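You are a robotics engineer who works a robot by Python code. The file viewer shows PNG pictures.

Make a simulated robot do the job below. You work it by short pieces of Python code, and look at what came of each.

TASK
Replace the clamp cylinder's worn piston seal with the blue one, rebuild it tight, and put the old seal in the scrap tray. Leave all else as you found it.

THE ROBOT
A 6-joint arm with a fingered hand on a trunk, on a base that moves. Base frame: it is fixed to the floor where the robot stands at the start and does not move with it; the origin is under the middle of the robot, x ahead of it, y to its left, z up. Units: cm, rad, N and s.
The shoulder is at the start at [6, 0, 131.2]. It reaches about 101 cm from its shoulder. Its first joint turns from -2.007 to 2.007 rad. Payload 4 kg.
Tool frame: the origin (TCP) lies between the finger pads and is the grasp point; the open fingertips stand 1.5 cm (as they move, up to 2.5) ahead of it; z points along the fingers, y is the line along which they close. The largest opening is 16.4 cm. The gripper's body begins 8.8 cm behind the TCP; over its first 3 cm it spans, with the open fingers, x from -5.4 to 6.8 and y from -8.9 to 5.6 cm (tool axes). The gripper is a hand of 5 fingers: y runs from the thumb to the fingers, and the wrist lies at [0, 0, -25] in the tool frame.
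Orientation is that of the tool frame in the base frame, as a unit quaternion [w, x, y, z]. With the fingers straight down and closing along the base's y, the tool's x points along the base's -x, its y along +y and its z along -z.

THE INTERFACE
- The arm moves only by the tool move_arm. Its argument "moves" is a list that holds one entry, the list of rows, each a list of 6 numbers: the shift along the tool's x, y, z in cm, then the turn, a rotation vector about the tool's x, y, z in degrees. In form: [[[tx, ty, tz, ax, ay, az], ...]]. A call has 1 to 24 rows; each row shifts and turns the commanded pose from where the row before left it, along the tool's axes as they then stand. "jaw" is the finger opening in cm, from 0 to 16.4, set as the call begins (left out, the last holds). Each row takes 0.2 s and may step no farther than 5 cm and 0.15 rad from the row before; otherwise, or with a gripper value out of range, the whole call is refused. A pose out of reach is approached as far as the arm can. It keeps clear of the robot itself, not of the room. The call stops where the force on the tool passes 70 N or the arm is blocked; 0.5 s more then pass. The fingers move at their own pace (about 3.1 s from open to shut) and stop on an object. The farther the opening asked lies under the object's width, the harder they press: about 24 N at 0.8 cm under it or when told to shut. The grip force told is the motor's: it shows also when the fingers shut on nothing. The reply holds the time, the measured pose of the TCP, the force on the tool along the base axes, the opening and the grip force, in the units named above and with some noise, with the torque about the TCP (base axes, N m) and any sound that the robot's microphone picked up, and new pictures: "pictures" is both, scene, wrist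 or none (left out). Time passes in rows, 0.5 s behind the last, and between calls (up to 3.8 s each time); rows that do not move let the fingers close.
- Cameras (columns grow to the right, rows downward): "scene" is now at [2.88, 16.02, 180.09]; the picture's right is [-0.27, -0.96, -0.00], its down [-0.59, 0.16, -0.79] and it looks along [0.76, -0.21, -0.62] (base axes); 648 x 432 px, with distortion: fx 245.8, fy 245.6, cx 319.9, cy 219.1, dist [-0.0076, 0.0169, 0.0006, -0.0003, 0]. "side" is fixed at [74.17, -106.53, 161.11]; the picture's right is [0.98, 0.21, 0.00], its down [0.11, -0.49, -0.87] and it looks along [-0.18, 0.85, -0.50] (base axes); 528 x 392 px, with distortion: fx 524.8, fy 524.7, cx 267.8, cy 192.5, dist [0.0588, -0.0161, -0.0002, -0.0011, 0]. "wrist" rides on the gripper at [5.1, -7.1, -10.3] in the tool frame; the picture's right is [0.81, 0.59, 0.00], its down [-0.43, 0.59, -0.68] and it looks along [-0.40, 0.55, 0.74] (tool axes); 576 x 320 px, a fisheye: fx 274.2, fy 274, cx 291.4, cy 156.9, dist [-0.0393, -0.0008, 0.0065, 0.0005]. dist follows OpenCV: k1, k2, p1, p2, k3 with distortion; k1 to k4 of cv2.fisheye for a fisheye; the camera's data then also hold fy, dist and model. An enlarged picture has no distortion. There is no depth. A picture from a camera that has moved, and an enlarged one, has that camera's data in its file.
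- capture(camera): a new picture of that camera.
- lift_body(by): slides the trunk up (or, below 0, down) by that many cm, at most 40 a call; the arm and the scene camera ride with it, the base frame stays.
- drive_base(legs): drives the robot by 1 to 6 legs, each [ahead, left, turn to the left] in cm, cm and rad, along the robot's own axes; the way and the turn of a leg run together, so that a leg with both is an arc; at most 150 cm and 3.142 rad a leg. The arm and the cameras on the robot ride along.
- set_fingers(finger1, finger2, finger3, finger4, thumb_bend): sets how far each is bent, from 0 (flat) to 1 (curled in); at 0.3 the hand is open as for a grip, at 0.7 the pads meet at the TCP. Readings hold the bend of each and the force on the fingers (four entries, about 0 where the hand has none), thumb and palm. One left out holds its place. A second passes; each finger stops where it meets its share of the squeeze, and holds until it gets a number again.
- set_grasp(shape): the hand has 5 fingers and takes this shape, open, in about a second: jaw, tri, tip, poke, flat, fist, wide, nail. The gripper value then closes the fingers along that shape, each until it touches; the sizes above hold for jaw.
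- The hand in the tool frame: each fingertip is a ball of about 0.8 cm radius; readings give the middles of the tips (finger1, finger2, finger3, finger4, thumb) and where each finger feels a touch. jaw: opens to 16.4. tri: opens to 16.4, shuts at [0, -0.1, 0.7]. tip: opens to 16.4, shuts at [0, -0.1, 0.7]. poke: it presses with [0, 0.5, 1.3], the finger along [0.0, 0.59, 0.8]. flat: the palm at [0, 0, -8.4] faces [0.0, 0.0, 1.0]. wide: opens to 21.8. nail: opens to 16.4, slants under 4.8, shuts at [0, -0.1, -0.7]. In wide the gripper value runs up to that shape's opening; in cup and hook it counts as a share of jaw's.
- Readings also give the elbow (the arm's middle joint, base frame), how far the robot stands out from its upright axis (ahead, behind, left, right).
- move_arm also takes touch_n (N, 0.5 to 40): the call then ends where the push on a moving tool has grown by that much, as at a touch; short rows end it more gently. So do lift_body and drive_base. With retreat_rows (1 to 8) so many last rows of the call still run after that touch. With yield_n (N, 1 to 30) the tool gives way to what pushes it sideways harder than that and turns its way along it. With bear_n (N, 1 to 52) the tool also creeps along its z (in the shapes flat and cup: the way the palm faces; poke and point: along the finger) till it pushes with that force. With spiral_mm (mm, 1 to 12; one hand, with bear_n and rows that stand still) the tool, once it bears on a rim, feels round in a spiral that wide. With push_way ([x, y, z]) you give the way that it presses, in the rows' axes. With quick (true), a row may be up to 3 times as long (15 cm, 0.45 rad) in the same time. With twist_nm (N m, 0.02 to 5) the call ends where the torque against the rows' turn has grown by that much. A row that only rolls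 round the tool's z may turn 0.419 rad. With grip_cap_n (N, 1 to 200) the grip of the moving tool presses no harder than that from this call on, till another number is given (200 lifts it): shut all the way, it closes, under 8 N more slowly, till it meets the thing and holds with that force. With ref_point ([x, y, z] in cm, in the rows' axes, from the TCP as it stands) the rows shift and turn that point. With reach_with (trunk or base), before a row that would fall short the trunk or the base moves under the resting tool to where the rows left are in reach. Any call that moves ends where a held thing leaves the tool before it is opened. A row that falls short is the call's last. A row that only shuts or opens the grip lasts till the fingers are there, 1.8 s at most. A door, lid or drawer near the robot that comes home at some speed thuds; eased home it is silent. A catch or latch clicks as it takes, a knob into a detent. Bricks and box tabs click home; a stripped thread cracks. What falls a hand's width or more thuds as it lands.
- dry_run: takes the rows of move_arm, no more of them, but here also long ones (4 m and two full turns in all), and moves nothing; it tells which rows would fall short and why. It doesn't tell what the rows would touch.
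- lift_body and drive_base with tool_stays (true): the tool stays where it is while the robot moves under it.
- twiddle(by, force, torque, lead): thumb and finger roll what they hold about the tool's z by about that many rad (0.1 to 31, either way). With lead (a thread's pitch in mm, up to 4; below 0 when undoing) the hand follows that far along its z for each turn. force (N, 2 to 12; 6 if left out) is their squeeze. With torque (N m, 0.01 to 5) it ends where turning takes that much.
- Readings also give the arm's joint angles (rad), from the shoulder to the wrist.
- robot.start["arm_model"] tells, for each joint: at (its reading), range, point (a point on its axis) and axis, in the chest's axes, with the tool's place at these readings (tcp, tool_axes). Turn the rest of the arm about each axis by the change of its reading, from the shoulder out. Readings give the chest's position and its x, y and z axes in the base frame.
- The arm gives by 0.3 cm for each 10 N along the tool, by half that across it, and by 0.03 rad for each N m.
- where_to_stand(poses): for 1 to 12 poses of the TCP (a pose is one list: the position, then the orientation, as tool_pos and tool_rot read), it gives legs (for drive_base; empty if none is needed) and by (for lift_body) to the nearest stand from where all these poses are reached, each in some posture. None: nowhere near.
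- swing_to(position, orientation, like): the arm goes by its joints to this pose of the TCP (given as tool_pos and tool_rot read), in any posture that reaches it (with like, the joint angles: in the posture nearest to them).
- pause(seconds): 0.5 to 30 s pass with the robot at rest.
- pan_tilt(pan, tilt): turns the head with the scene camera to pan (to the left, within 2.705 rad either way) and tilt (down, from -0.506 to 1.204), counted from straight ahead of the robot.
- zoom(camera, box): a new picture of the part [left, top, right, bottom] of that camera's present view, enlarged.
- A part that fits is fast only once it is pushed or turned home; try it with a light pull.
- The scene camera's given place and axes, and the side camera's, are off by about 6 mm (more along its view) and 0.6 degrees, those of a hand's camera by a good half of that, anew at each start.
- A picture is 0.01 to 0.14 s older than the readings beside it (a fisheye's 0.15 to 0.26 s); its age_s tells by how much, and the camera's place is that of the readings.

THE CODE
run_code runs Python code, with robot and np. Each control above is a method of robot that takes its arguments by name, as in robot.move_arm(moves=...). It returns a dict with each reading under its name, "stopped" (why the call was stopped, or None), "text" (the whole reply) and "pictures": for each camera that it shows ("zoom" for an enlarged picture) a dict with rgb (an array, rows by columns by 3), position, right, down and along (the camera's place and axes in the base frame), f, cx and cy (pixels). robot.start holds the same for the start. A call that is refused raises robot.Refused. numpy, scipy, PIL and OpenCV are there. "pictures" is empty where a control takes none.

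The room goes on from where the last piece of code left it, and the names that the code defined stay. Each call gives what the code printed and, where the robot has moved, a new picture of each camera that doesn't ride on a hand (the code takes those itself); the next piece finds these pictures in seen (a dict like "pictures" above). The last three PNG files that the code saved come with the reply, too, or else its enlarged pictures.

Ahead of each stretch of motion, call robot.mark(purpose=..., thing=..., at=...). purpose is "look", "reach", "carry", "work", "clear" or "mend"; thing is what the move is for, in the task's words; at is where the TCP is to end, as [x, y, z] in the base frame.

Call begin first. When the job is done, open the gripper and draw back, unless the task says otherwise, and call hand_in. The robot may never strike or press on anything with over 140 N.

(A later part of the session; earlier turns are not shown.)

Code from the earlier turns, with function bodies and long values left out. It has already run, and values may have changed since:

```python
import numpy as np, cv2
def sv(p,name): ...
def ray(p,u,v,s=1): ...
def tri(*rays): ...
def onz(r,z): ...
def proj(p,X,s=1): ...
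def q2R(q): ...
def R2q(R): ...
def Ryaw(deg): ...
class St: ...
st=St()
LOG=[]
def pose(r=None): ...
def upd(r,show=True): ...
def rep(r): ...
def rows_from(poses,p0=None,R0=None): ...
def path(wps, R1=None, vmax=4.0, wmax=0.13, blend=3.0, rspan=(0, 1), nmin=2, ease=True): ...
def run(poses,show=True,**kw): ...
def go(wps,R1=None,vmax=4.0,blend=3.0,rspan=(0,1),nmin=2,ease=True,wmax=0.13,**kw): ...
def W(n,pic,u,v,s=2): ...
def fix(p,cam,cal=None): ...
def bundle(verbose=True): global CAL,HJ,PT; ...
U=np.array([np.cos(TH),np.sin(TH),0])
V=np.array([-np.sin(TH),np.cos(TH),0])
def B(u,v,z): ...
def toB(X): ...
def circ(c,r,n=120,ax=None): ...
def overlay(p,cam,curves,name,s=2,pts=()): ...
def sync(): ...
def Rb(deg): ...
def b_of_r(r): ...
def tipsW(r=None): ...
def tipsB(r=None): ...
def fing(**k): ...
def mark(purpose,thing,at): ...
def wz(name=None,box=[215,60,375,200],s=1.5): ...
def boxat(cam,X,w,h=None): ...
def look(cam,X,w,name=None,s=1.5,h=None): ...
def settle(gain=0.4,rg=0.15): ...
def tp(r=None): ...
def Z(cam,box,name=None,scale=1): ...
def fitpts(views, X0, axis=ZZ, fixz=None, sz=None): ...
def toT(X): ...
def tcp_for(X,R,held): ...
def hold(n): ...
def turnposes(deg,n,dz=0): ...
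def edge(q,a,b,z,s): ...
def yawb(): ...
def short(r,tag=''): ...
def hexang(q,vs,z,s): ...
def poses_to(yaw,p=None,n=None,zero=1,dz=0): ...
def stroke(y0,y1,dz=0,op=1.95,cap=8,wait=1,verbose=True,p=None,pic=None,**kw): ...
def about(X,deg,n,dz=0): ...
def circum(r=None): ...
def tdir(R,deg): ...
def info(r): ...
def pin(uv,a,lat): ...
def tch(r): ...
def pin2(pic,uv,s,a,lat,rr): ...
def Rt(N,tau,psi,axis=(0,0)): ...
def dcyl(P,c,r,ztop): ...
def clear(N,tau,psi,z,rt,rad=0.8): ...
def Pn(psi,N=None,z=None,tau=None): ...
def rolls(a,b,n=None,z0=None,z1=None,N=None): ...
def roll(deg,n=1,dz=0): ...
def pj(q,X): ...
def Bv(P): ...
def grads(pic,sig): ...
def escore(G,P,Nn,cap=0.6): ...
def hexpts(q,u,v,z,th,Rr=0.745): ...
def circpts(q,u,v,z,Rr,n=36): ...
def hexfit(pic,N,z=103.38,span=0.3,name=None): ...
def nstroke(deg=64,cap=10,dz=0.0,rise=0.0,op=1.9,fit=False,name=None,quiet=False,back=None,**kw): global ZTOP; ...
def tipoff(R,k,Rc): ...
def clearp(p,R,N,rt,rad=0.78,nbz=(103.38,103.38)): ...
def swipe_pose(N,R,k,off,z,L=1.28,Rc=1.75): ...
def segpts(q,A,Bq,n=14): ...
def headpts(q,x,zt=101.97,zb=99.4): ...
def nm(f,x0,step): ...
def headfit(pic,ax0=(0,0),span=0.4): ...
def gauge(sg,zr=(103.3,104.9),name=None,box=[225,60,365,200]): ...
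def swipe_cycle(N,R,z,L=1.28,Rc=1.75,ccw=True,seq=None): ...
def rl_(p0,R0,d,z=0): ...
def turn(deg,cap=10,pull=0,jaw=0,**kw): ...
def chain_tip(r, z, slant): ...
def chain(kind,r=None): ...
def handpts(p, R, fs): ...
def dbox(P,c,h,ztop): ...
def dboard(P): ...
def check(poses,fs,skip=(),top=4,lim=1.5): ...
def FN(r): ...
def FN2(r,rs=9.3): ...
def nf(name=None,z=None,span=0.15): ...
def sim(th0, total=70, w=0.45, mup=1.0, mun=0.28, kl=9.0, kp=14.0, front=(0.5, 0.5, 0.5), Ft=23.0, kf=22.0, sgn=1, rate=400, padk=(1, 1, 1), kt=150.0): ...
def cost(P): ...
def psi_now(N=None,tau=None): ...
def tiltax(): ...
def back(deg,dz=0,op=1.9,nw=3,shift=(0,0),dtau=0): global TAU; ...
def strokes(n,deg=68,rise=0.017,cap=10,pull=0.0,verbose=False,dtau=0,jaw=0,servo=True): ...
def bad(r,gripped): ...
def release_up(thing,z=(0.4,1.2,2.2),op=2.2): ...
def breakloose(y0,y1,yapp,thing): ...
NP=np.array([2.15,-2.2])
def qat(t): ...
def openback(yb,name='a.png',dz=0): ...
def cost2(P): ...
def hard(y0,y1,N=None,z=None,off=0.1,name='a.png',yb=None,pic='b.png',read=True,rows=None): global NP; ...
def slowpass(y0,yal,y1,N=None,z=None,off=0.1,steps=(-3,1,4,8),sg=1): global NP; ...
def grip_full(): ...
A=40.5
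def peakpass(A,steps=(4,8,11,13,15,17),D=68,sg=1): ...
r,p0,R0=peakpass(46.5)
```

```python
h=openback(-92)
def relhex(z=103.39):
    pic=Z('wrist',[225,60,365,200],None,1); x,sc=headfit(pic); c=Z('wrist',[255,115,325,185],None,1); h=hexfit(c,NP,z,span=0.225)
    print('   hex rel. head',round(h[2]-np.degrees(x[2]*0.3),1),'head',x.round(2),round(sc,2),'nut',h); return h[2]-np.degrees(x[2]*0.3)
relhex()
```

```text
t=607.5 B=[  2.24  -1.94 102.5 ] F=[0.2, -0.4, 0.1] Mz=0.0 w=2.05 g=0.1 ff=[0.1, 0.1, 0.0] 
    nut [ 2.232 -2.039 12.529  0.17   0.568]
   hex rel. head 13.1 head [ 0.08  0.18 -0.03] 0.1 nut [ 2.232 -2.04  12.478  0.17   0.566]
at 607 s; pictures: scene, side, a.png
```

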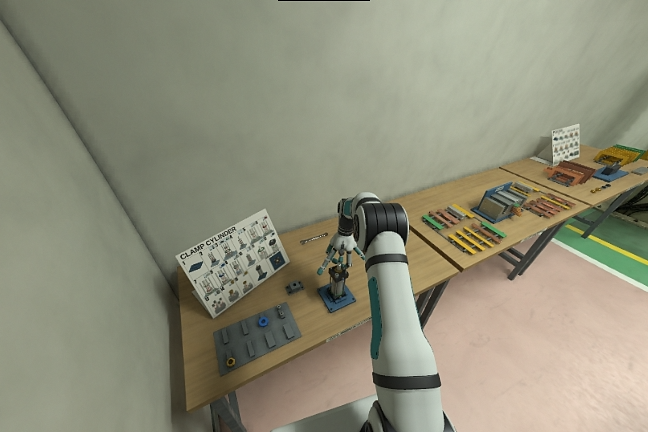

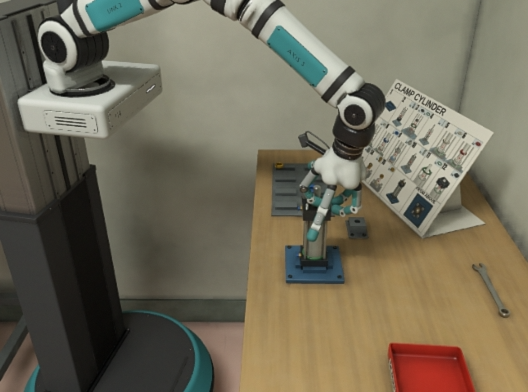

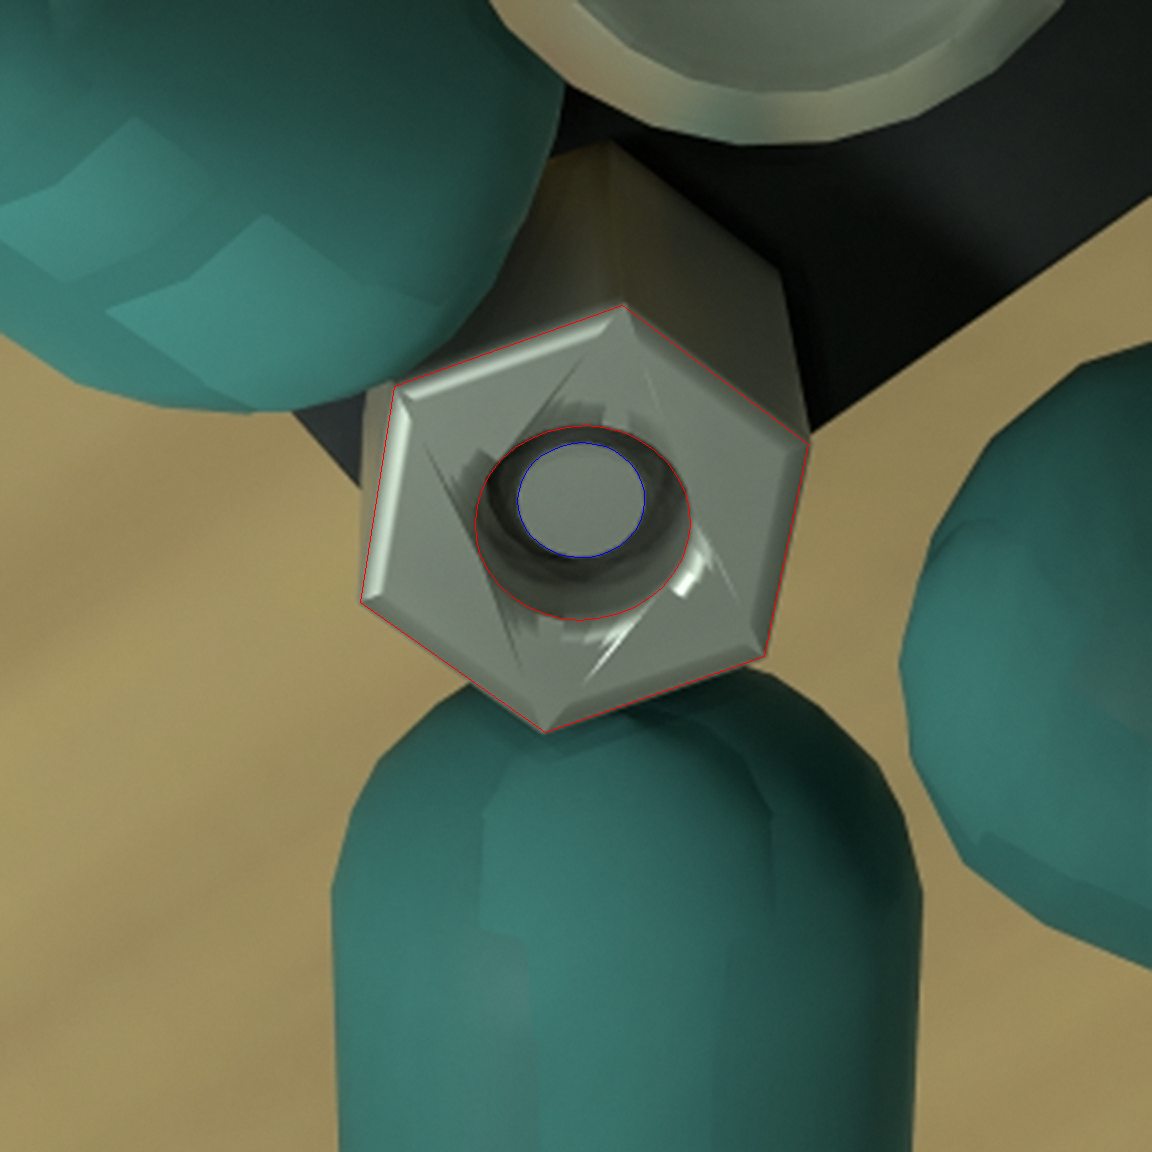

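```python
def jerk(A,D,sg=1,pre=-6,pic='b.png'):
    p0,R0=st.cp.copy(),st.cR.copy()
    r=run(hold(1),jaw=0,grip_cap_n=200,show=False)
    r=run([rl_(p0,R0,sg*x) for x in (1,3,6)],show=False); short(r,'grip')
    a=A+pre; rows=[6+(a-6)*k/3 for k in (1,2,3)]; x=a
    while x<D-0.1: x=min(D,x+25.6); rows.append(x)
    r=run([rl_(p0,R0,sg*x) for x in rows],quick=True,show=False); short(r,'end'); tch(r)
    if pic: wz(pic,s=1)
    return r
r=jerk(44.5,66)
if np.hypot(*r['force'][:2])<7: h=openback(-92); relhex()
```

```text
grip t=610.1 B=[  2.19  -1.92 102.52] F=[-0.1, 1.1, -0.4] Mz=-0.03 w=0.99 g=24.0 ff=[9.5, 16.5, 21.7] 
end t=611.6 B=[  2.5   -2.05 102.65] F=[2.9, -2.1, 0.4] Mz=-0.11 w=0.77 g=23.6 ff=[18.2, 11.1, 20.2] 
      |2: F18.2 r1.21 l0.46 z-0.68 (in0.27 lat-0.42 dn0.33) |3: F11.1 r1.06 l0.43 z-0.72 (in0.49 lat-0.34 dn0.80) |5: F20.2 r1.16 l-0.01 z-0.75 (in0.44 lat0.13 dn0.60)
 t=613.7 B=[  2.41  -1.85 102.72] F=[0.1, -0.4, -0.1] Mz=0.01 w=2.06 g=0.0 ff=[0.0, 0.1, 0.0] 
    nut [ 2.157 -1.976 13.097  0.17   0.585]
   hex rel. head 11.8 head [0.03 0.22 0.06] 0.1 nut [ 2.159 -1.976 12.777  0.175  0.584]
at 614 s; pictures: scene, side, b.png, a.png
```

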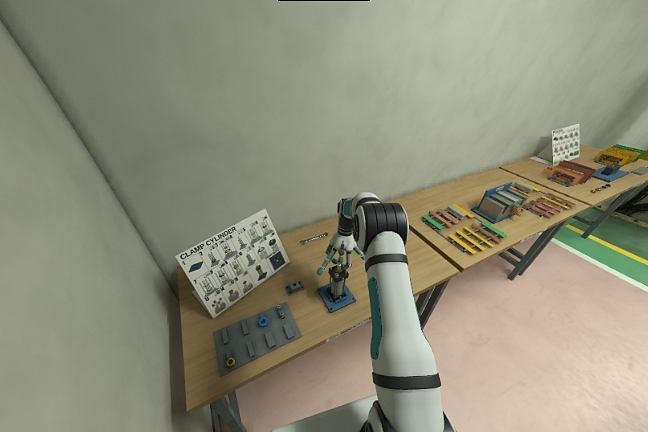

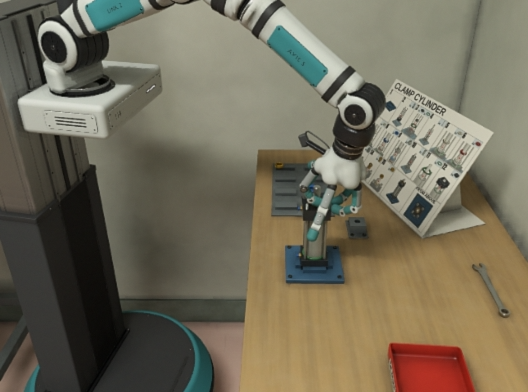

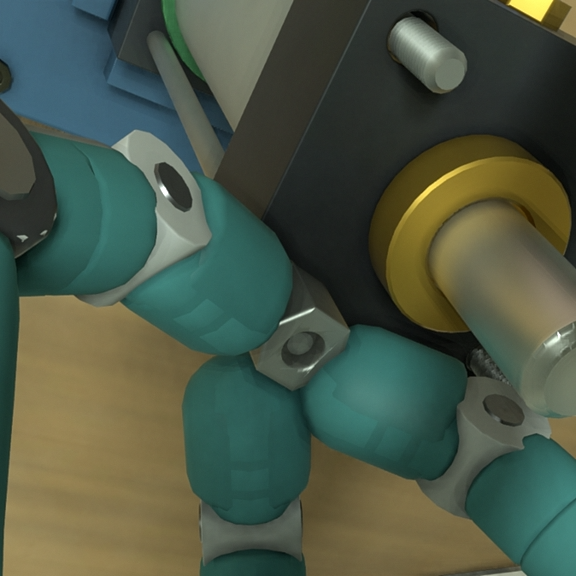

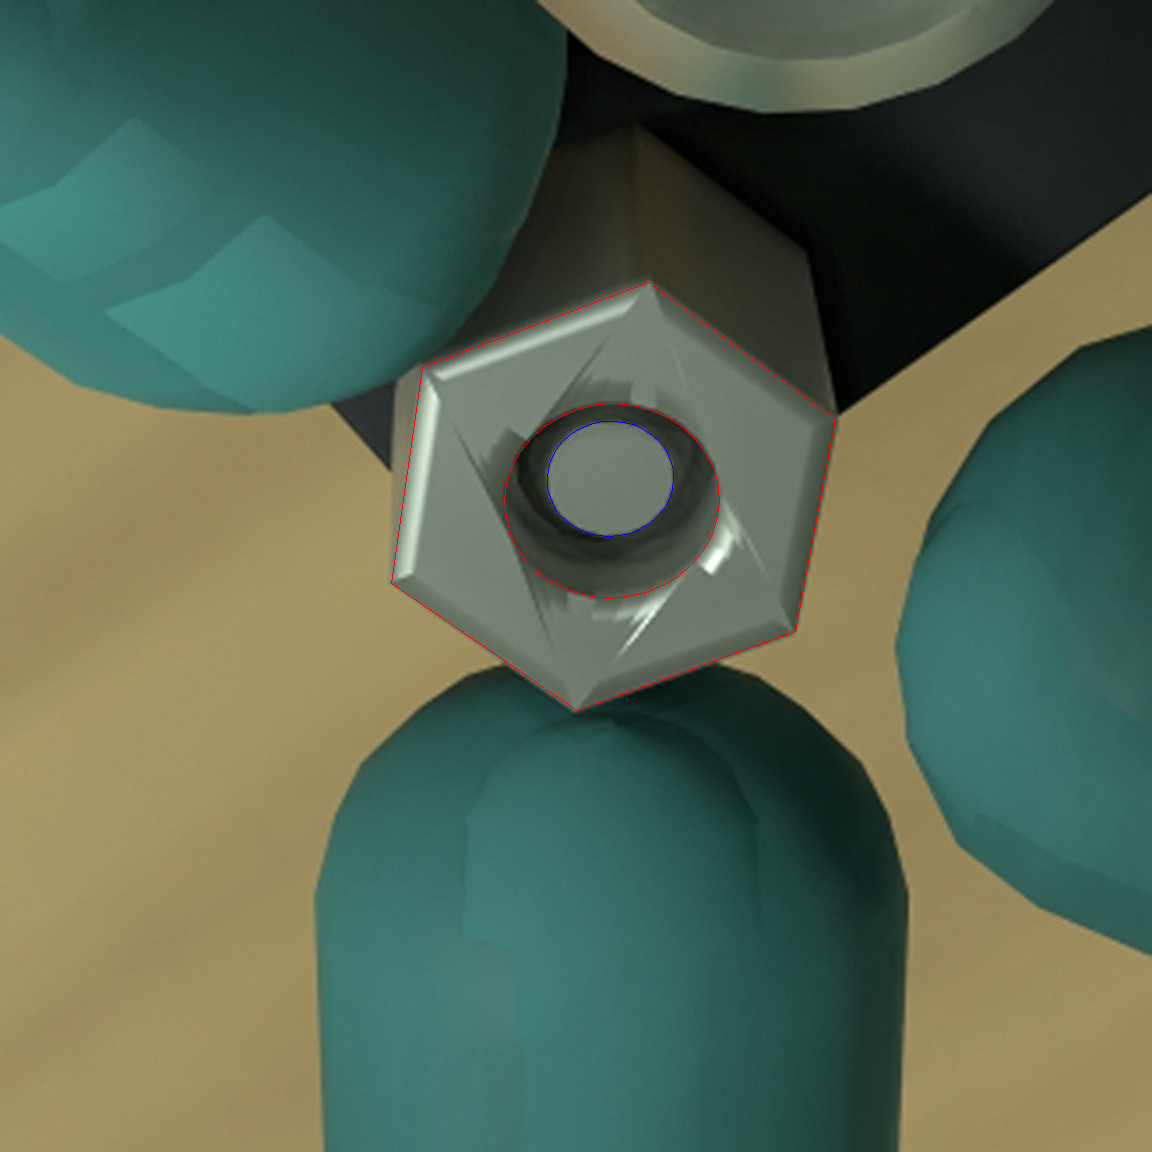

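```python
p0,R0=st.cp.copy(),st.cR.copy(); A=45
r=run(hold(1),jaw=0,grip_cap_n=200,show=False)
r=run([rl_(p0,R0,x) for x in (1,3,6)],show=False); short(r,'grip')
r=run([rl_(p0,R0,x) for x in (16,26,36,44,49,52,54)],show=False); short(r,'9'); tch(r)
c1=Z('wrist',[255,115,325,185],'a.png',1.5)
r=upd(robot.pause(seconds=10),False); short(r,'hold'); tch(r)
c2=Z('wrist',[255,115,325,185],'b.png',1.5)
```

```text
grip t=616.1 B=[  2.35  -1.88 102.71] F=[-0.7, 1.4, 0.7] Mz=-0.01 w=1.05 g=23.8 ff=[11.0, 14.4, 21.6] 
9 t=618.0 B=[  2.22  -2.05 102.69] F=[2.3, -0.9, 0.1] Mz=-0.21 w=0.9 g=24.1 ff=[15.7, 14.0, 20.4] 
      |2: F15.7 r1.16 l0.34 z-0.68 (in0.44 lat-0.35 dn0.48) |3: F14.0 r1.15 l0.45 z-0.86 (in0.51 lat-0.42 dn0.70) |5: F20.4 r1.34 l-0.03 z-0.81 (in0.56 lat-0.18 dn0.37)
hold t=628.0 B=[  2.44  -2.22 102.85] F=[0.8, -3.7, 7.1] Mz=-0.01 w=0.37 g=23.7 ff=[0.0, 12.8, 25.2] 
      |3: F12.8 r1.36 l-0.11 z-0.62 (in0.67 lat-0.22 dn0.71) |5: F25.2 r0.87 l0.00 z-0.76 (in0.37 lat0.15 dn0.26)
at 628 s; pictures: scene, side, a.png, b.png
```

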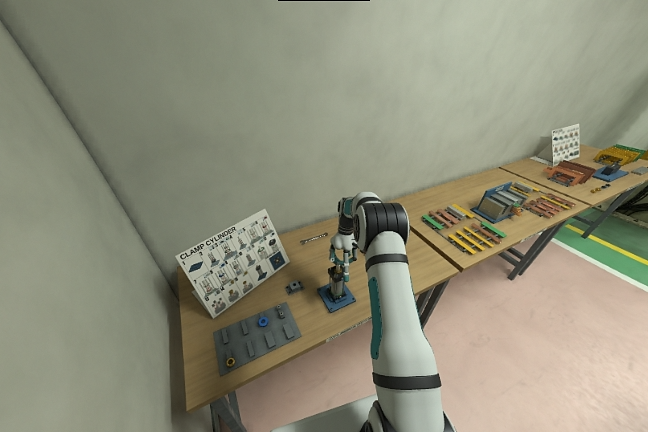

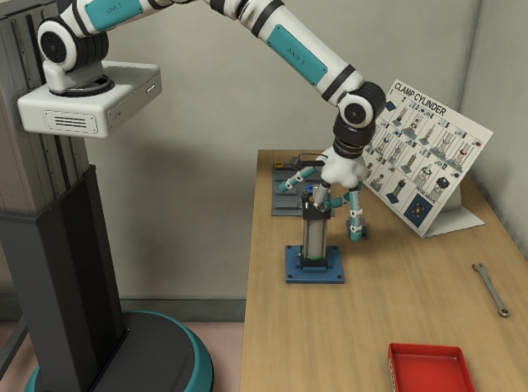

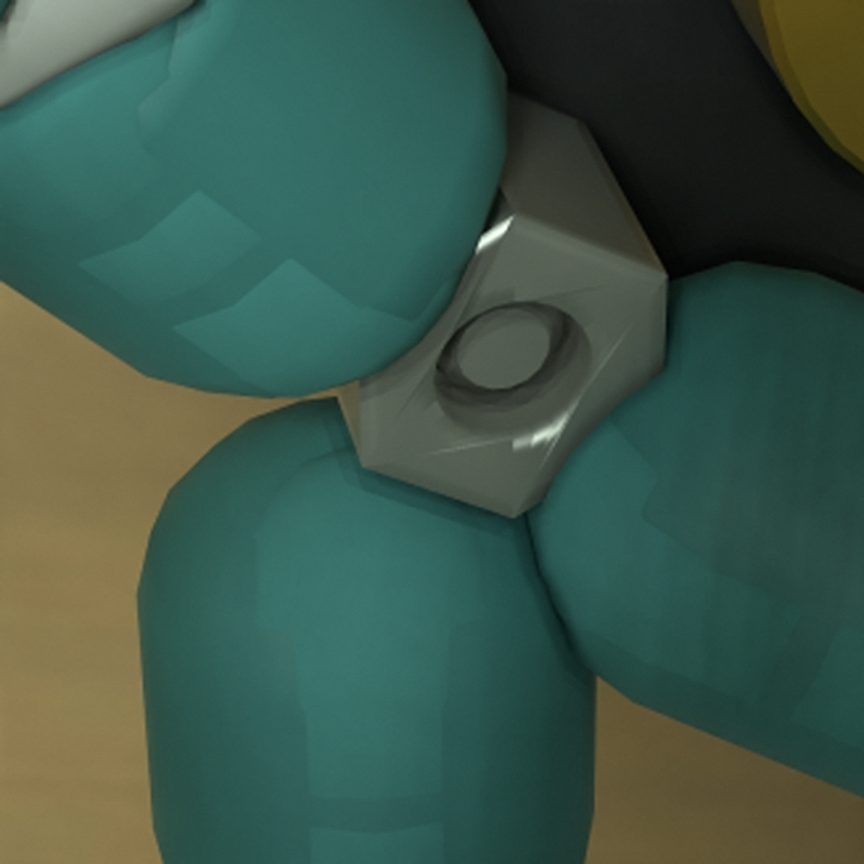

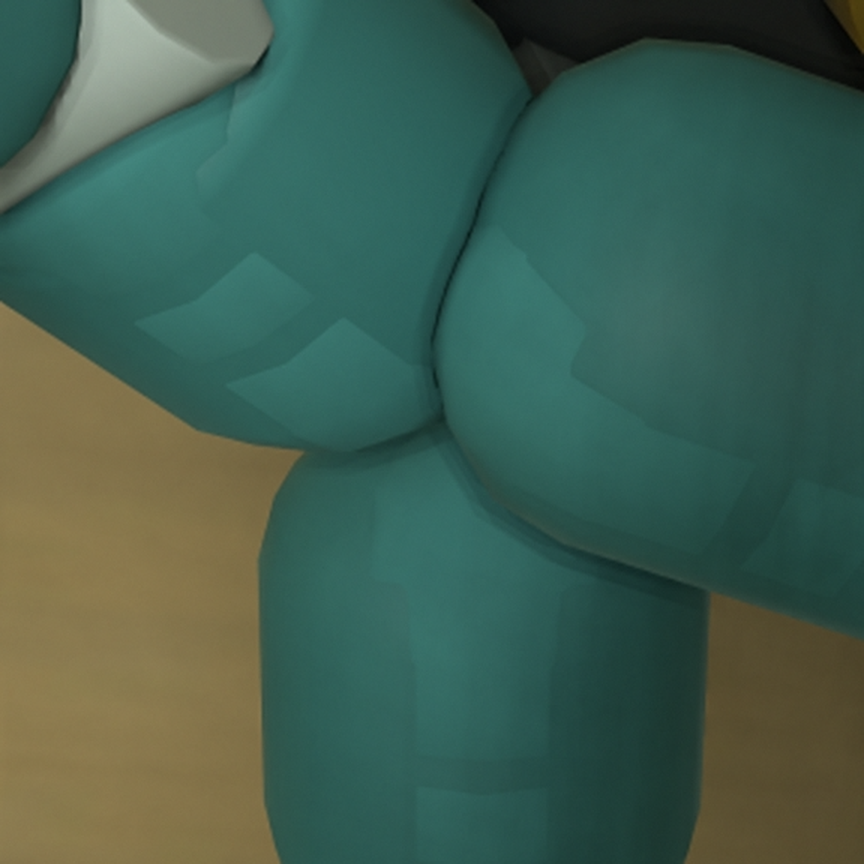

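```python
mark('mend','third nut',st.cp)
r=run(hold(1),jaw=2.0,show=False); short(r); tch(r)
r=run(roll(-54,3),show=False); short(r); tch(r)
h=nf('a.png',span=0.3); relhex(); b=look('side',B(0,0,95),70,'b.png',1.2)
```

```text
t=630.4 B=[  2.43  -2.38 103.1 ] F=[-0.3, 0.2, -0.3] Mz=-0.01 w=2.07 g=0.0 ff=[0.0, 0.1, 0.0] 
 t=631.5 B=[  2.17  -1.88 102.49] F=[0.3, 1.3, 0.2] Mz=0.01 w=2.04 g=0.1 ff=[0.0, 0.0, 0.0] 
    nut [ 2.253 -1.976 14.683  0.18   0.594]
   hex rel. head 14.7 head [0.09 0.15 0.01] 0.1 nut [ 2.253 -1.975 14.826  0.18   0.592]
at 631 s; pictures: scene, side, a.png, b.png
```

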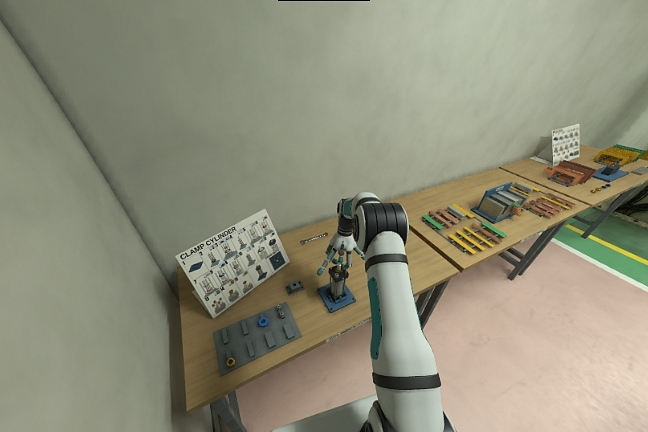

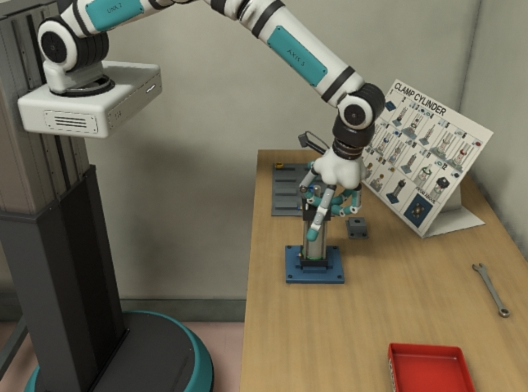

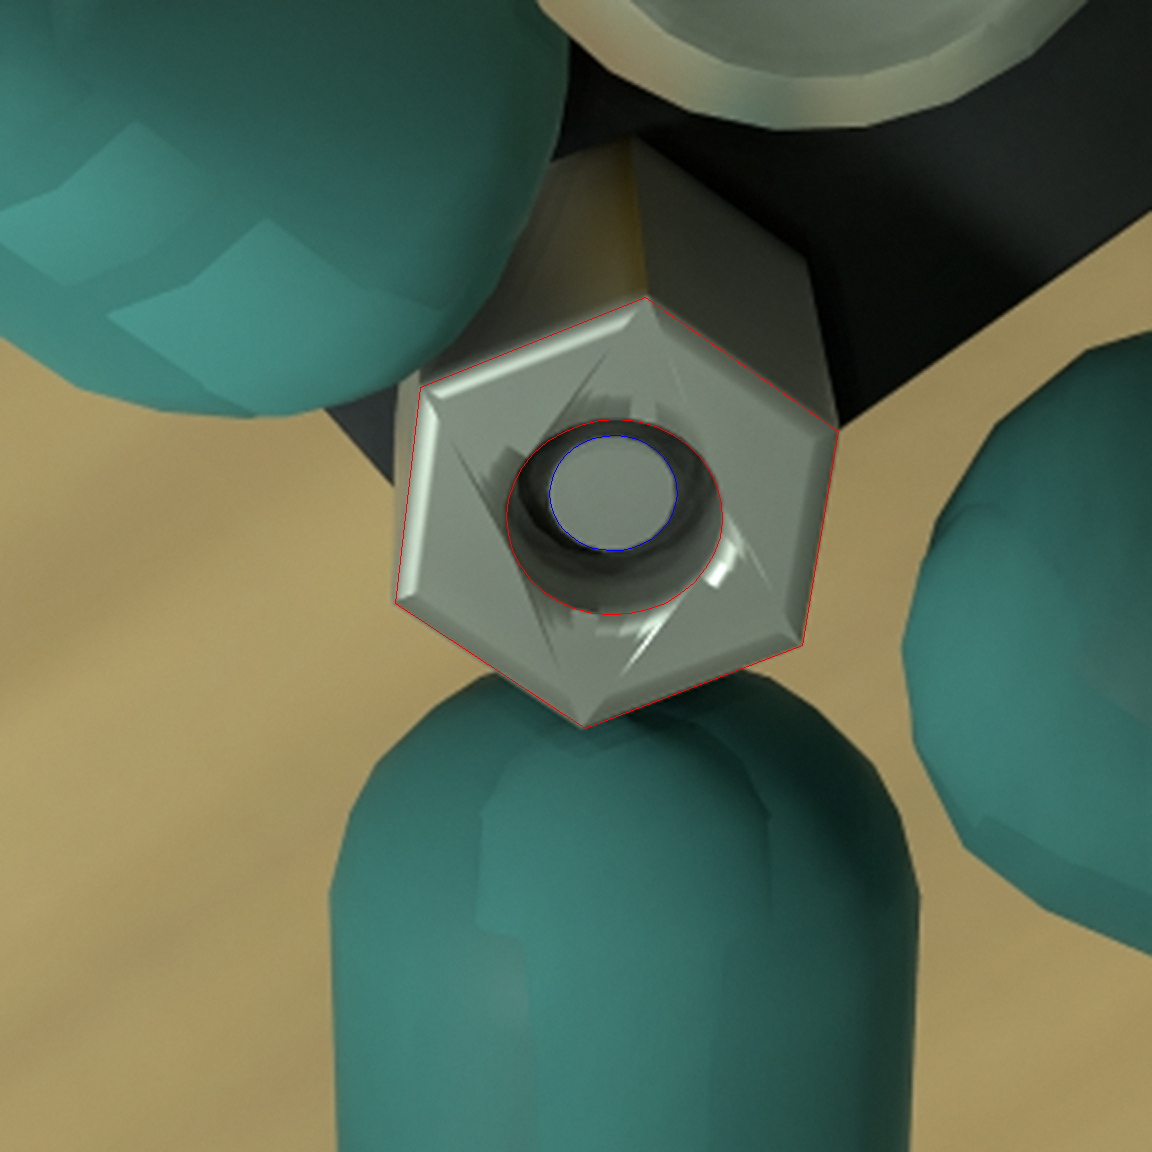

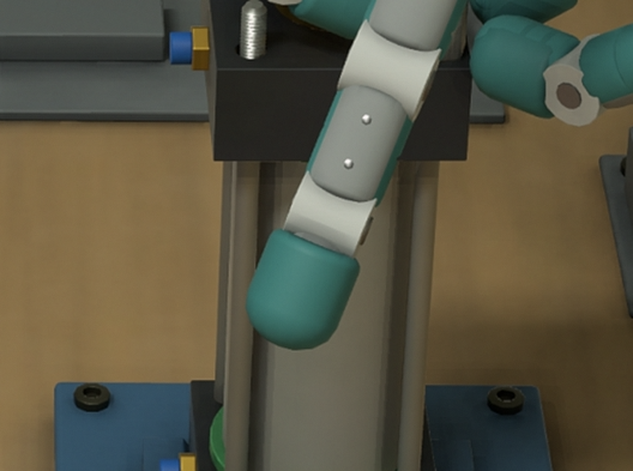

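```python
def steady(A,D,sg=1,v=2.5,pic='b.png'):
    p0,R0=st.cp.copy(),st.cR.copy()
    r=run(hold(1),jaw=0,grip_cap_n=200,show=False)
    rows=[1,3,6]+list(np.linspace(6,A-2,4)[1:])+[A+3]; x=A+3
    while x<D-0.1: x=min(D,x+v); rows.append(x)
    r=run([rl_(p0,R0,sg*x) for x in rows],show=False); short(r,'end'); tch(r)
    if pic: wz(pic,s=1)
    return r
mark('work','third nut',st.cp)
r=steady(46.7,67)
if np.hypot(*r['force'][:2])<7: h=openback(-92); relhex()
```

```text
end t=635.9 B=[  2.35  -1.99 102.56] F=[2.8, -3.7, -0.1] Mz=-0.14 w=0.89 g=23.3 ff=[19.5, 11.6, 22.6] 
      |2: F19.5 r1.34 l0.35 z-0.72 (in0.41 lat-0.26 dn0.32) |3: F11.6 r1.08 l-0.04 z-0.86 (in0.48 lat-0.10 dn0.60) |5: F22.6 r1.38 l0.01 z-0.73 (in0.59 lat0.16 dn0.66)
 t=638.0 B=[  2.38  -1.87 102.48] F=[-0.7, -0.3, -0.2] Mz=0.01 w=2.01 g=0.0 ff=[0.1, 0.0, 0.0] 
    nut [ 2.13  -2.057 15.075  0.175  0.584]
   hex rel. head 14.9 head [0.01 0.15 0.01] 0.1 nut [ 2.13  -2.056 15.106  0.175  0.585]
at 638 s; pictures: scene, side, b.png, a.png
```

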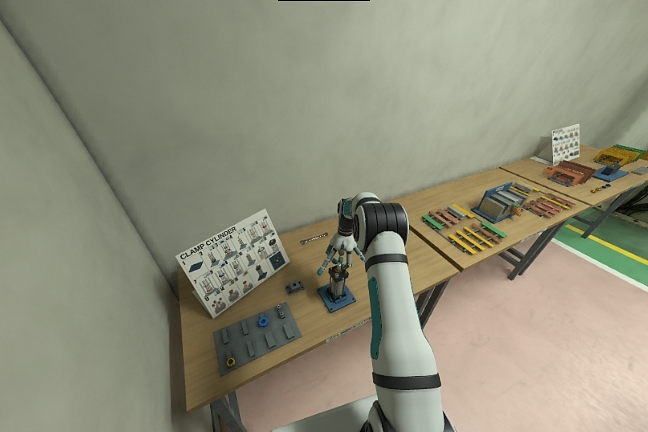

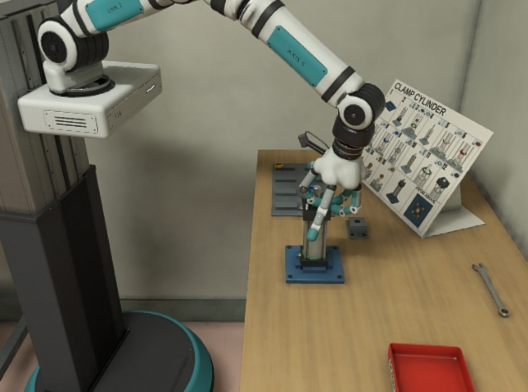

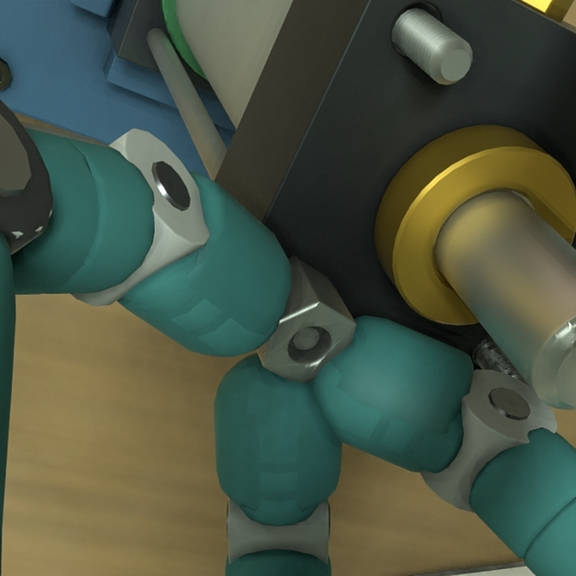

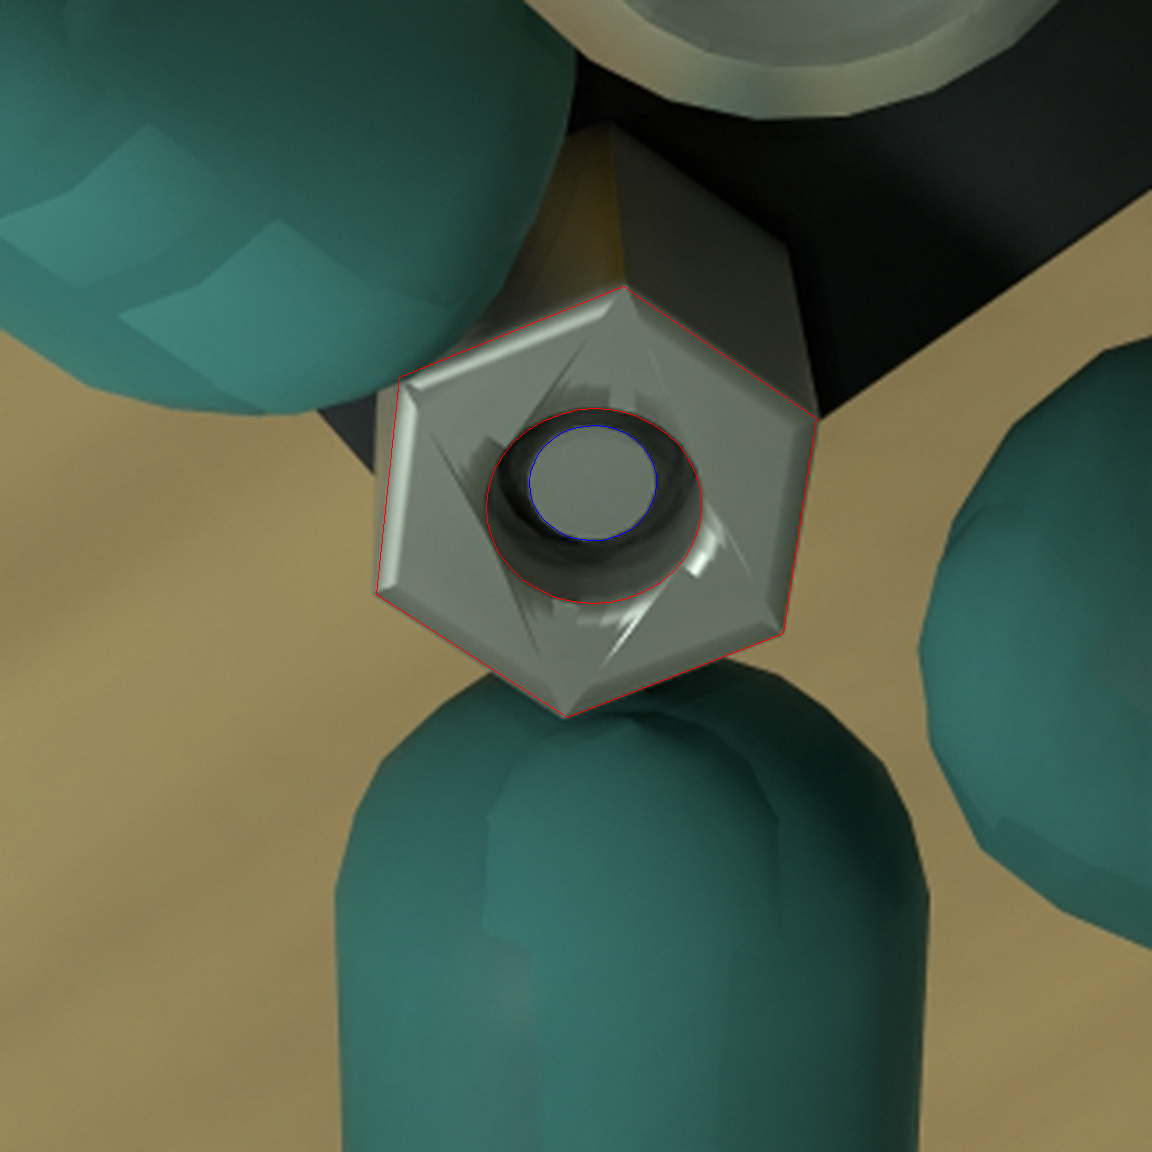

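```python
a=Z('scene',[200,285,245,315],'a.png',1.5); b=Z('side',[395,180,445,232],'b.png',1.5); c=Z('side',[455,250,525,325],'c.png',1.5)
```

```text
at 638 s; pictures: a.png, b.png, c.png
```

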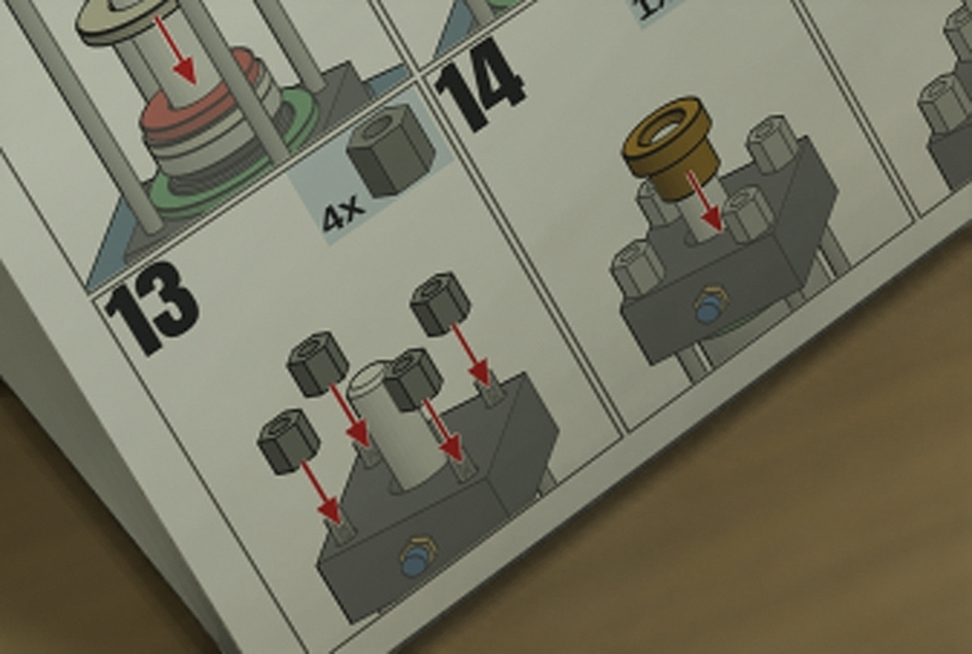

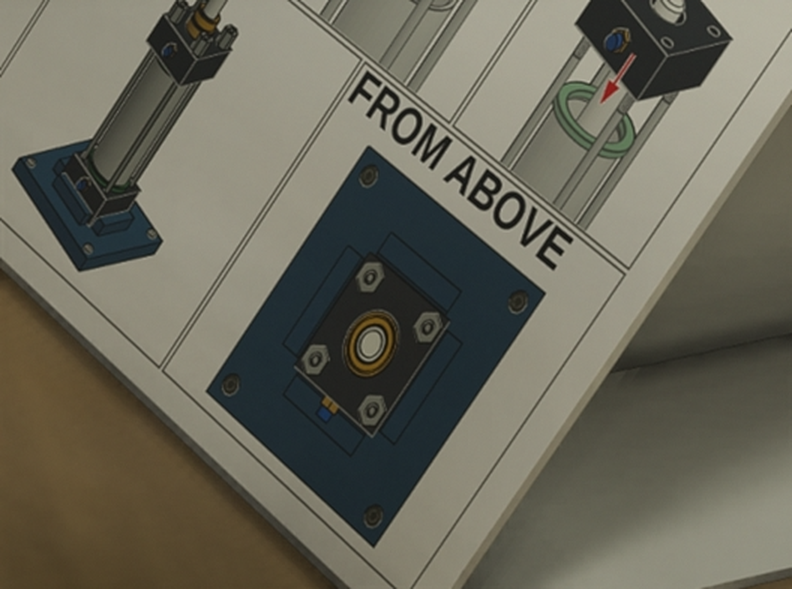

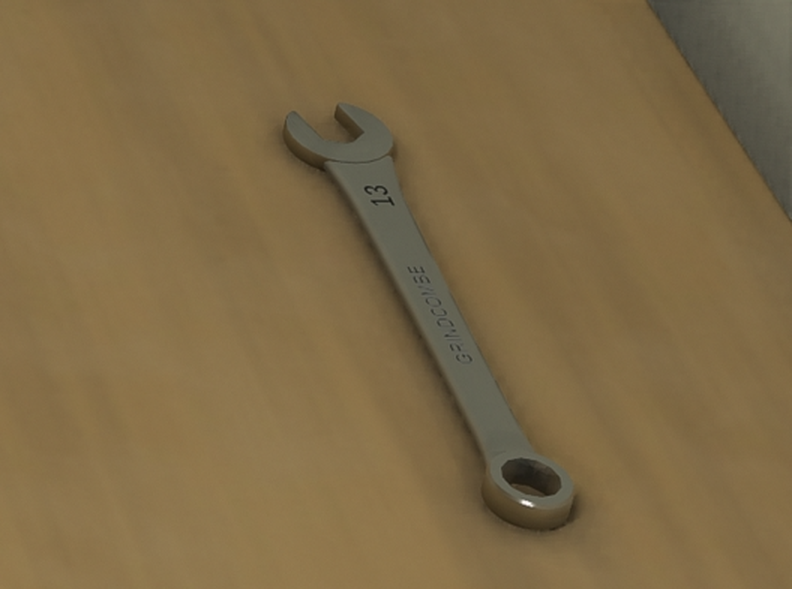

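```python
import time, inspect
for l in LOG[-75:]:
    if abs(l['moment'][2])>0.1:
        print(l['time_s'],'M',l['moment'],'F',l['force'],'w',l['grip_width'],'g',l['grasp_force'],'ff',l['finger forces'],'bend',l['bend'])
        tch(l)
a=wz('a.png'); b=look('scene',B(0,0,100),14,'b.png'); c=look('side',B(0,0,100),14,'c.png')
```

```text
562.1 M [0.05, -0.06, -0.16] F [1.4, 1.6, 0.0] w 0.87 g 24.2 ff [0.0, 14.5, 13.9, 0.0, 19.1, 0.1] bend [0.19, 0.73, 0.74, 0.2, 0.61]
      |2: F14.5 r1.28 l0.28 z-0.68 (in0.62 lat-0.32 dn0.45) |3: F13.9 r1.12 l0.35 z-0.75 (in0.47 lat-0.27 dn0.75) |5: F19.1 r1.35 l0.00 z-0.82 (in0.56 lat0.02 dn0.31)
567.2 M [-0.09, 0.03, -0.11] F [0.4, -1.6, 2.6] w 0.39 g 24.3 ff [0.1, 13.7, 15.3, 0.0, 24.6, 0.0] bend [0.17, 0.73, 0.73, 0.16, 0.63]
      |2: F13.7 r1.11 l0.31 z-0.59 (in0.48 lat-0.12 dn0.62) |3: F15.3 r1.25 l0.35 z-0.74 (in0.40 lat-0.11 dn0.65) |5: F24.6 r1.22 l-0.06 z-0.58 (in0.58 lat-0.15 dn0.75)
583.8 M [-0.03, 0.0, -0.16] F [0.8, -0.3, 0.1] w 0.79 g 23.7 ff [0.0, 12.8, 12.6, 0.0, 20.3, 0.0] bend [0.23, 0.74, 0.73, 0.26, 0.62]
      |2: F12.8 r1.18 l0.13 z-0.81 (in0.52 lat-0.03 dn0.75) |3: F12.6 r1.24 l0.15 z-0.78 (in0.52 lat-0.05 dn0.68) |5: F20.3 r1.19 l0.01 z-0.64 (in0.37 lat-0.43 dn0.63)
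584.3 M [-0.05, 0.04, -0.19] F [-1.0, -1.7, 0.8] w 0.77 g 24.4 ff [0.1, 12.0, 15.0, 0.0, 23.8, 0.0] bend [0.23, 0.74, 0.73, 0.27, 0.62]
      |2: F12.0 r1.11 l0.24 z-0.72 (in0.52 lat-0.00 dn0.44) |3: F15.0 r1.26 l0.07 z-0.73 (in0.54 lat-0.03 dn0.75) |5: F23.8 r1.19 l0.01 z-0.64 (in0.39 lat-0.33 dn0.68)
584.9 M [-0.09, 0.05, -0.18] F [-0.4, -2.1, -0.5] w 0.71 g 24.0 ff [0.0, 13.8, 13.2, 0.1, 22.7, 0.0] bend [0.23, 0.74, 0.73, 0.27, 0.62]
      |2: F13.8 r1.19 l0.11 z-0.66 (in0.55 lat0.06 dn0.38) |3: F13.2 r1.26 l0.07 z-0.73 (in0.56 lat0.01 dn0.70) |5: F22.7 r1.19 l0.01 z-0.64 (in0.35 lat-0.27 dn0.60)
592.0 M [0.02, -0.07, -0.13] F [1.6, 1.0, 0.0] w 0.87 g 24.3 ff [0.0, 14.2, 13.9, 0.0, 19.0, 0.1] bend [0.19, 0.73, 0.74, 0.27, 0.62]
      |2: F14.2 r1.16 l0.22 z-0.72 (in0.49 lat-0.22 dn0.55) |3: F13.9 r1.25 l0.30 z-0.76 (in0.50 lat-0.31 dn0.61) |5: F19.0 r1.21 l-0.04 z-0.78 (in0.45 lat0.12 dn0.29)
592.6 M [0.04, -0.06, -0.16] F [2.0, -0.2, 0.0] w 0.85 g 24.1 ff [0.0, 13.9, 13.7, 0.0, 20.3, 0.0] bend [0.19, 0.73, 0.74, 0.27, 0.62]
      |2: F13.9 r1.20 l0.29 z-0.56 (in0.51 lat-0.23 dn0.21) |3: F13.7 r1.14 l0.22 z-0.80 (in0.41 lat-0.23 dn0.61) |5: F20.3 r1.21 l-0.04 z-0.78 (in0.63 lat-0.02 dn0.17)
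593.0 M [-0.03, -0.01, -0.2] F [2.5, 0.2, 0.6] w 0.85 g 23.8 ff [0.0, 14.8, 14.5, 0.0, 21.2, 0.0] bend [0.19, 0.73, 0.74, 0.27, 0.62]
      |2: F14.8 r1.20 l0.29 z-0.56 (in0.51 lat-0.22 dn0.23) |3: F14.5 r1.14 l0.22 z-0.80 (in0.45 lat-0.16 dn0.71) |5: F21.2 r1.21 l-0.04 z-0.78 (in0.48 lat-0.15 dn0.22)
593.5 M [-0.04, -0.02, -0.21] F [3.1, -1.2, 0.3] w 0.85 g 24.4 ff [0.0, 16.9, 14.7, 0.1, 22.7, 0.0] bend [0.19, 0.73, 0.74, 0.27, 0.62]
      |2: F16.9 r1.20 l0.29 z-0.56 (in0.46 lat-0.25 dn0.14) |3: F14.7 r1.29 l0.14 z-0.81 (in0.59 lat-0.18 dn0.62) |5: F22.7 r1.33 l0.05 z-0.72 (in0.42 lat-0.18 dn0.34)
594.4 M [-0.09, 0.06, -0.23] F [2.3, -2.2, -0.1] w 0.85 g 24.0 ff [0.0, 19.9, 13.0, 0.1, 22.8, 0.0] bend [0.19, 0.73, 0.74, 0.27, 0.62]
      |2: F19.9 r1.20 l0.29 z-0.56 (in0.47 lat-0.29 dn0.01) |3: F13.0 r1.13 l0.06 z-0.69 (in0.44 lat-0.16 dn0.36) |5: F22.8 r1.33 l0.05 z-0.72 (in0.53 lat-0.14 dn0.50)
602.0 M [0.01, -0.04, -0.18] F [1.0, 1.3, -0.6] w 0.93 g 24.0 ff [0.0, 14.0, 12.5, 0.1, 19.7, 0.0] bend [0.27, 0.74, 0.74, 0.27, 0.62]
      |2: F14.0 r1.14 l0.23 z-0.75 (in0.56 lat-0.20 dn0.53) |3: F12.5 r1.15 l0.27 z-0.83 (in0.50 lat-0.25 dn0.66) |5: F19.7 r1.29 l-0.07 z-0.88 (in0.53 lat-0.01 dn0.40)
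602.6 M [-0.05, 0.01, -0.2] F [1.5, 1.2, 0.4] w 0.93 g 24.4 ff [0.1, 15.4, 13.9, 0.0, 20.9, 0.1] bend [0.27, 0.74, 0.74, 0.27, 0.62]
      |2: F15.4 r1.24 l0.34 z-0.76 (in0.51 lat-0.34 dn0.51) |3: F13.9 r1.25 l0.12 z-0.78 (in0.64 lat-0.14 dn0.65) |5: F20.9 r1.29 l-0.07 z-0.88 (in0.46 lat-0.17 dn0.56)
603.3 M [-0.06, 0.04, -0.2] F [2.5, 0.0, 1.0] w 0.93 g 23.9 ff [0.1, 17.1, 13.0, 0.0, 22.7, 0.0] bend [0.27, 0.74, 0.74, 0.27, 0.62]
      |2: F17.1 r1.16 l0.32 z-0.82 (in0.49 lat-0.27 dn0.47) |3: F13.0 r1.25 l0.12 z-0.78 (in0.61 lat-0.11 dn0.56) |5: F22.7 r1.29 l-0.07 z-0.88 (in0.53 lat-0.13 dn0.46)
604.0 M [-0.08, 0.04, -0.21] F [2.8, -1.1, 0.8] w 0.94 g 24.2 ff [0.1, 18.8, 13.1, 0.1, 23.1, 0.1] bend [0.27, 0.74, 0.74, 0.27, 0.61]
      |2: F18.8 r1.14 l0.25 z-0.73 (in0.42 lat-0.31 dn0.22) |3: F13.1 r1.25 l0.12 z-0.78 (in0.66 lat-0.08 dn0.60) |5: F23.1 r1.29 l-0.07 z-0.88 (in0.45 lat-0.01 dn0.44)
604.7 M [-0.11, 0.06, -0.18] F [2.7, -1.1, 0.1] w 0.93 g 24.1 ff [0.1, 21.0, 10.1, 0.1, 23.5, 0.0] bend [0.27, 0.73, 0.74, 0.27, 0.61]
      |2: F21.0 r1.22 l0.17 z-0.74 (in0.40 lat-0.20 dn0.10) |3: F10.1 r1.04 l-0.13 z-0.76 (in0.54 lat-0.06 dn0.50) |5: F23.5 r1.33 l-0.05 z-0.76 (in0.43 lat0.05 dn0.51)
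605.4 M [-0.15, 0.1, -0.13] F [2.4, -0.9, 0.5] w 0.93 g 23.9 ff [0.1, 21.7, 8.6, 0.0, 24.3, 0.0] bend [0.27, 0.73, 0.74, 0.27, 0.61]
      |2: F21.7 r1.22 l0.17 z-0.74 (in0.39 lat-0.17 dn0.10) |3: F8.6 r1.04 l-0.13 z-0.76 (in0.51 lat0.03 dn0.40) |5: F24.3 r1.33 l-0.05 z-0.76 (in0.42 lat0.07 dn0.54)
611.6 M [-0.09, 0.07, -0.11] F [2.9, -2.1, 0.4] w 0.77 g 23.6 ff [0.1, 18.2, 11.1, 0.1, 20.2, 0.0] bend [0.27, 0.73, 0.74, 0.27, 0.62]
      |2: F18.2 r1.21 l0.46 z-0.68 (in0.27 lat-0.42 dn0.33) |3: F11.1 r1.06 l0.43 z-0.72 (in0.49 lat-0.34 dn0.80) |5: F20.2 r1.16 l-0.01 z-0.75 (in0.44 lat0.13 dn0.60)
618.0 M [-0.06, 0.03, -0.21] F [2.3, -0.9, 0.1] w 0.9 g 24.1 ff [0.1, 15.7, 14.0, 0.1, 20.4, 0.0] bend [0.2, 0.73, 0.74, 0.27, 0.62]
      |2: F15.7 r1.16 l0.34 z-0.68 (in0.44 lat-0.35 dn0.48) |3: F14.0 r1.15 l0.45 z-0.86 (in0.51 lat-0.42 dn0.70) |5: F20.4 r1.34 l-0.03 z-0.81 (in0.56 lat-0.18 dn0.37)
635.9 M [-0.14, 0.09, -0.14] F [2.8, -3.7, -0.1] w 0.89 g 23.3 ff [0.1, 19.5, 11.6, 0.1, 22.6, 0.0] bend [0.27, 0.73, 0.74, 0.27, 0.62]
      |2: F19.5 r1.34 l0.35 z-0.72 (in0.41 lat-0.26 dn0.32) |3: F11.6 r1.08 l-0.04 z-0.86 (in0.48 lat-0.10 dn0.60) |5: F22.6 r1.38 l0.01 z-0.73 (in0.59 lat0.16 dn0.66)
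at 638 s; pictures: a.png, b.png, c.png
```

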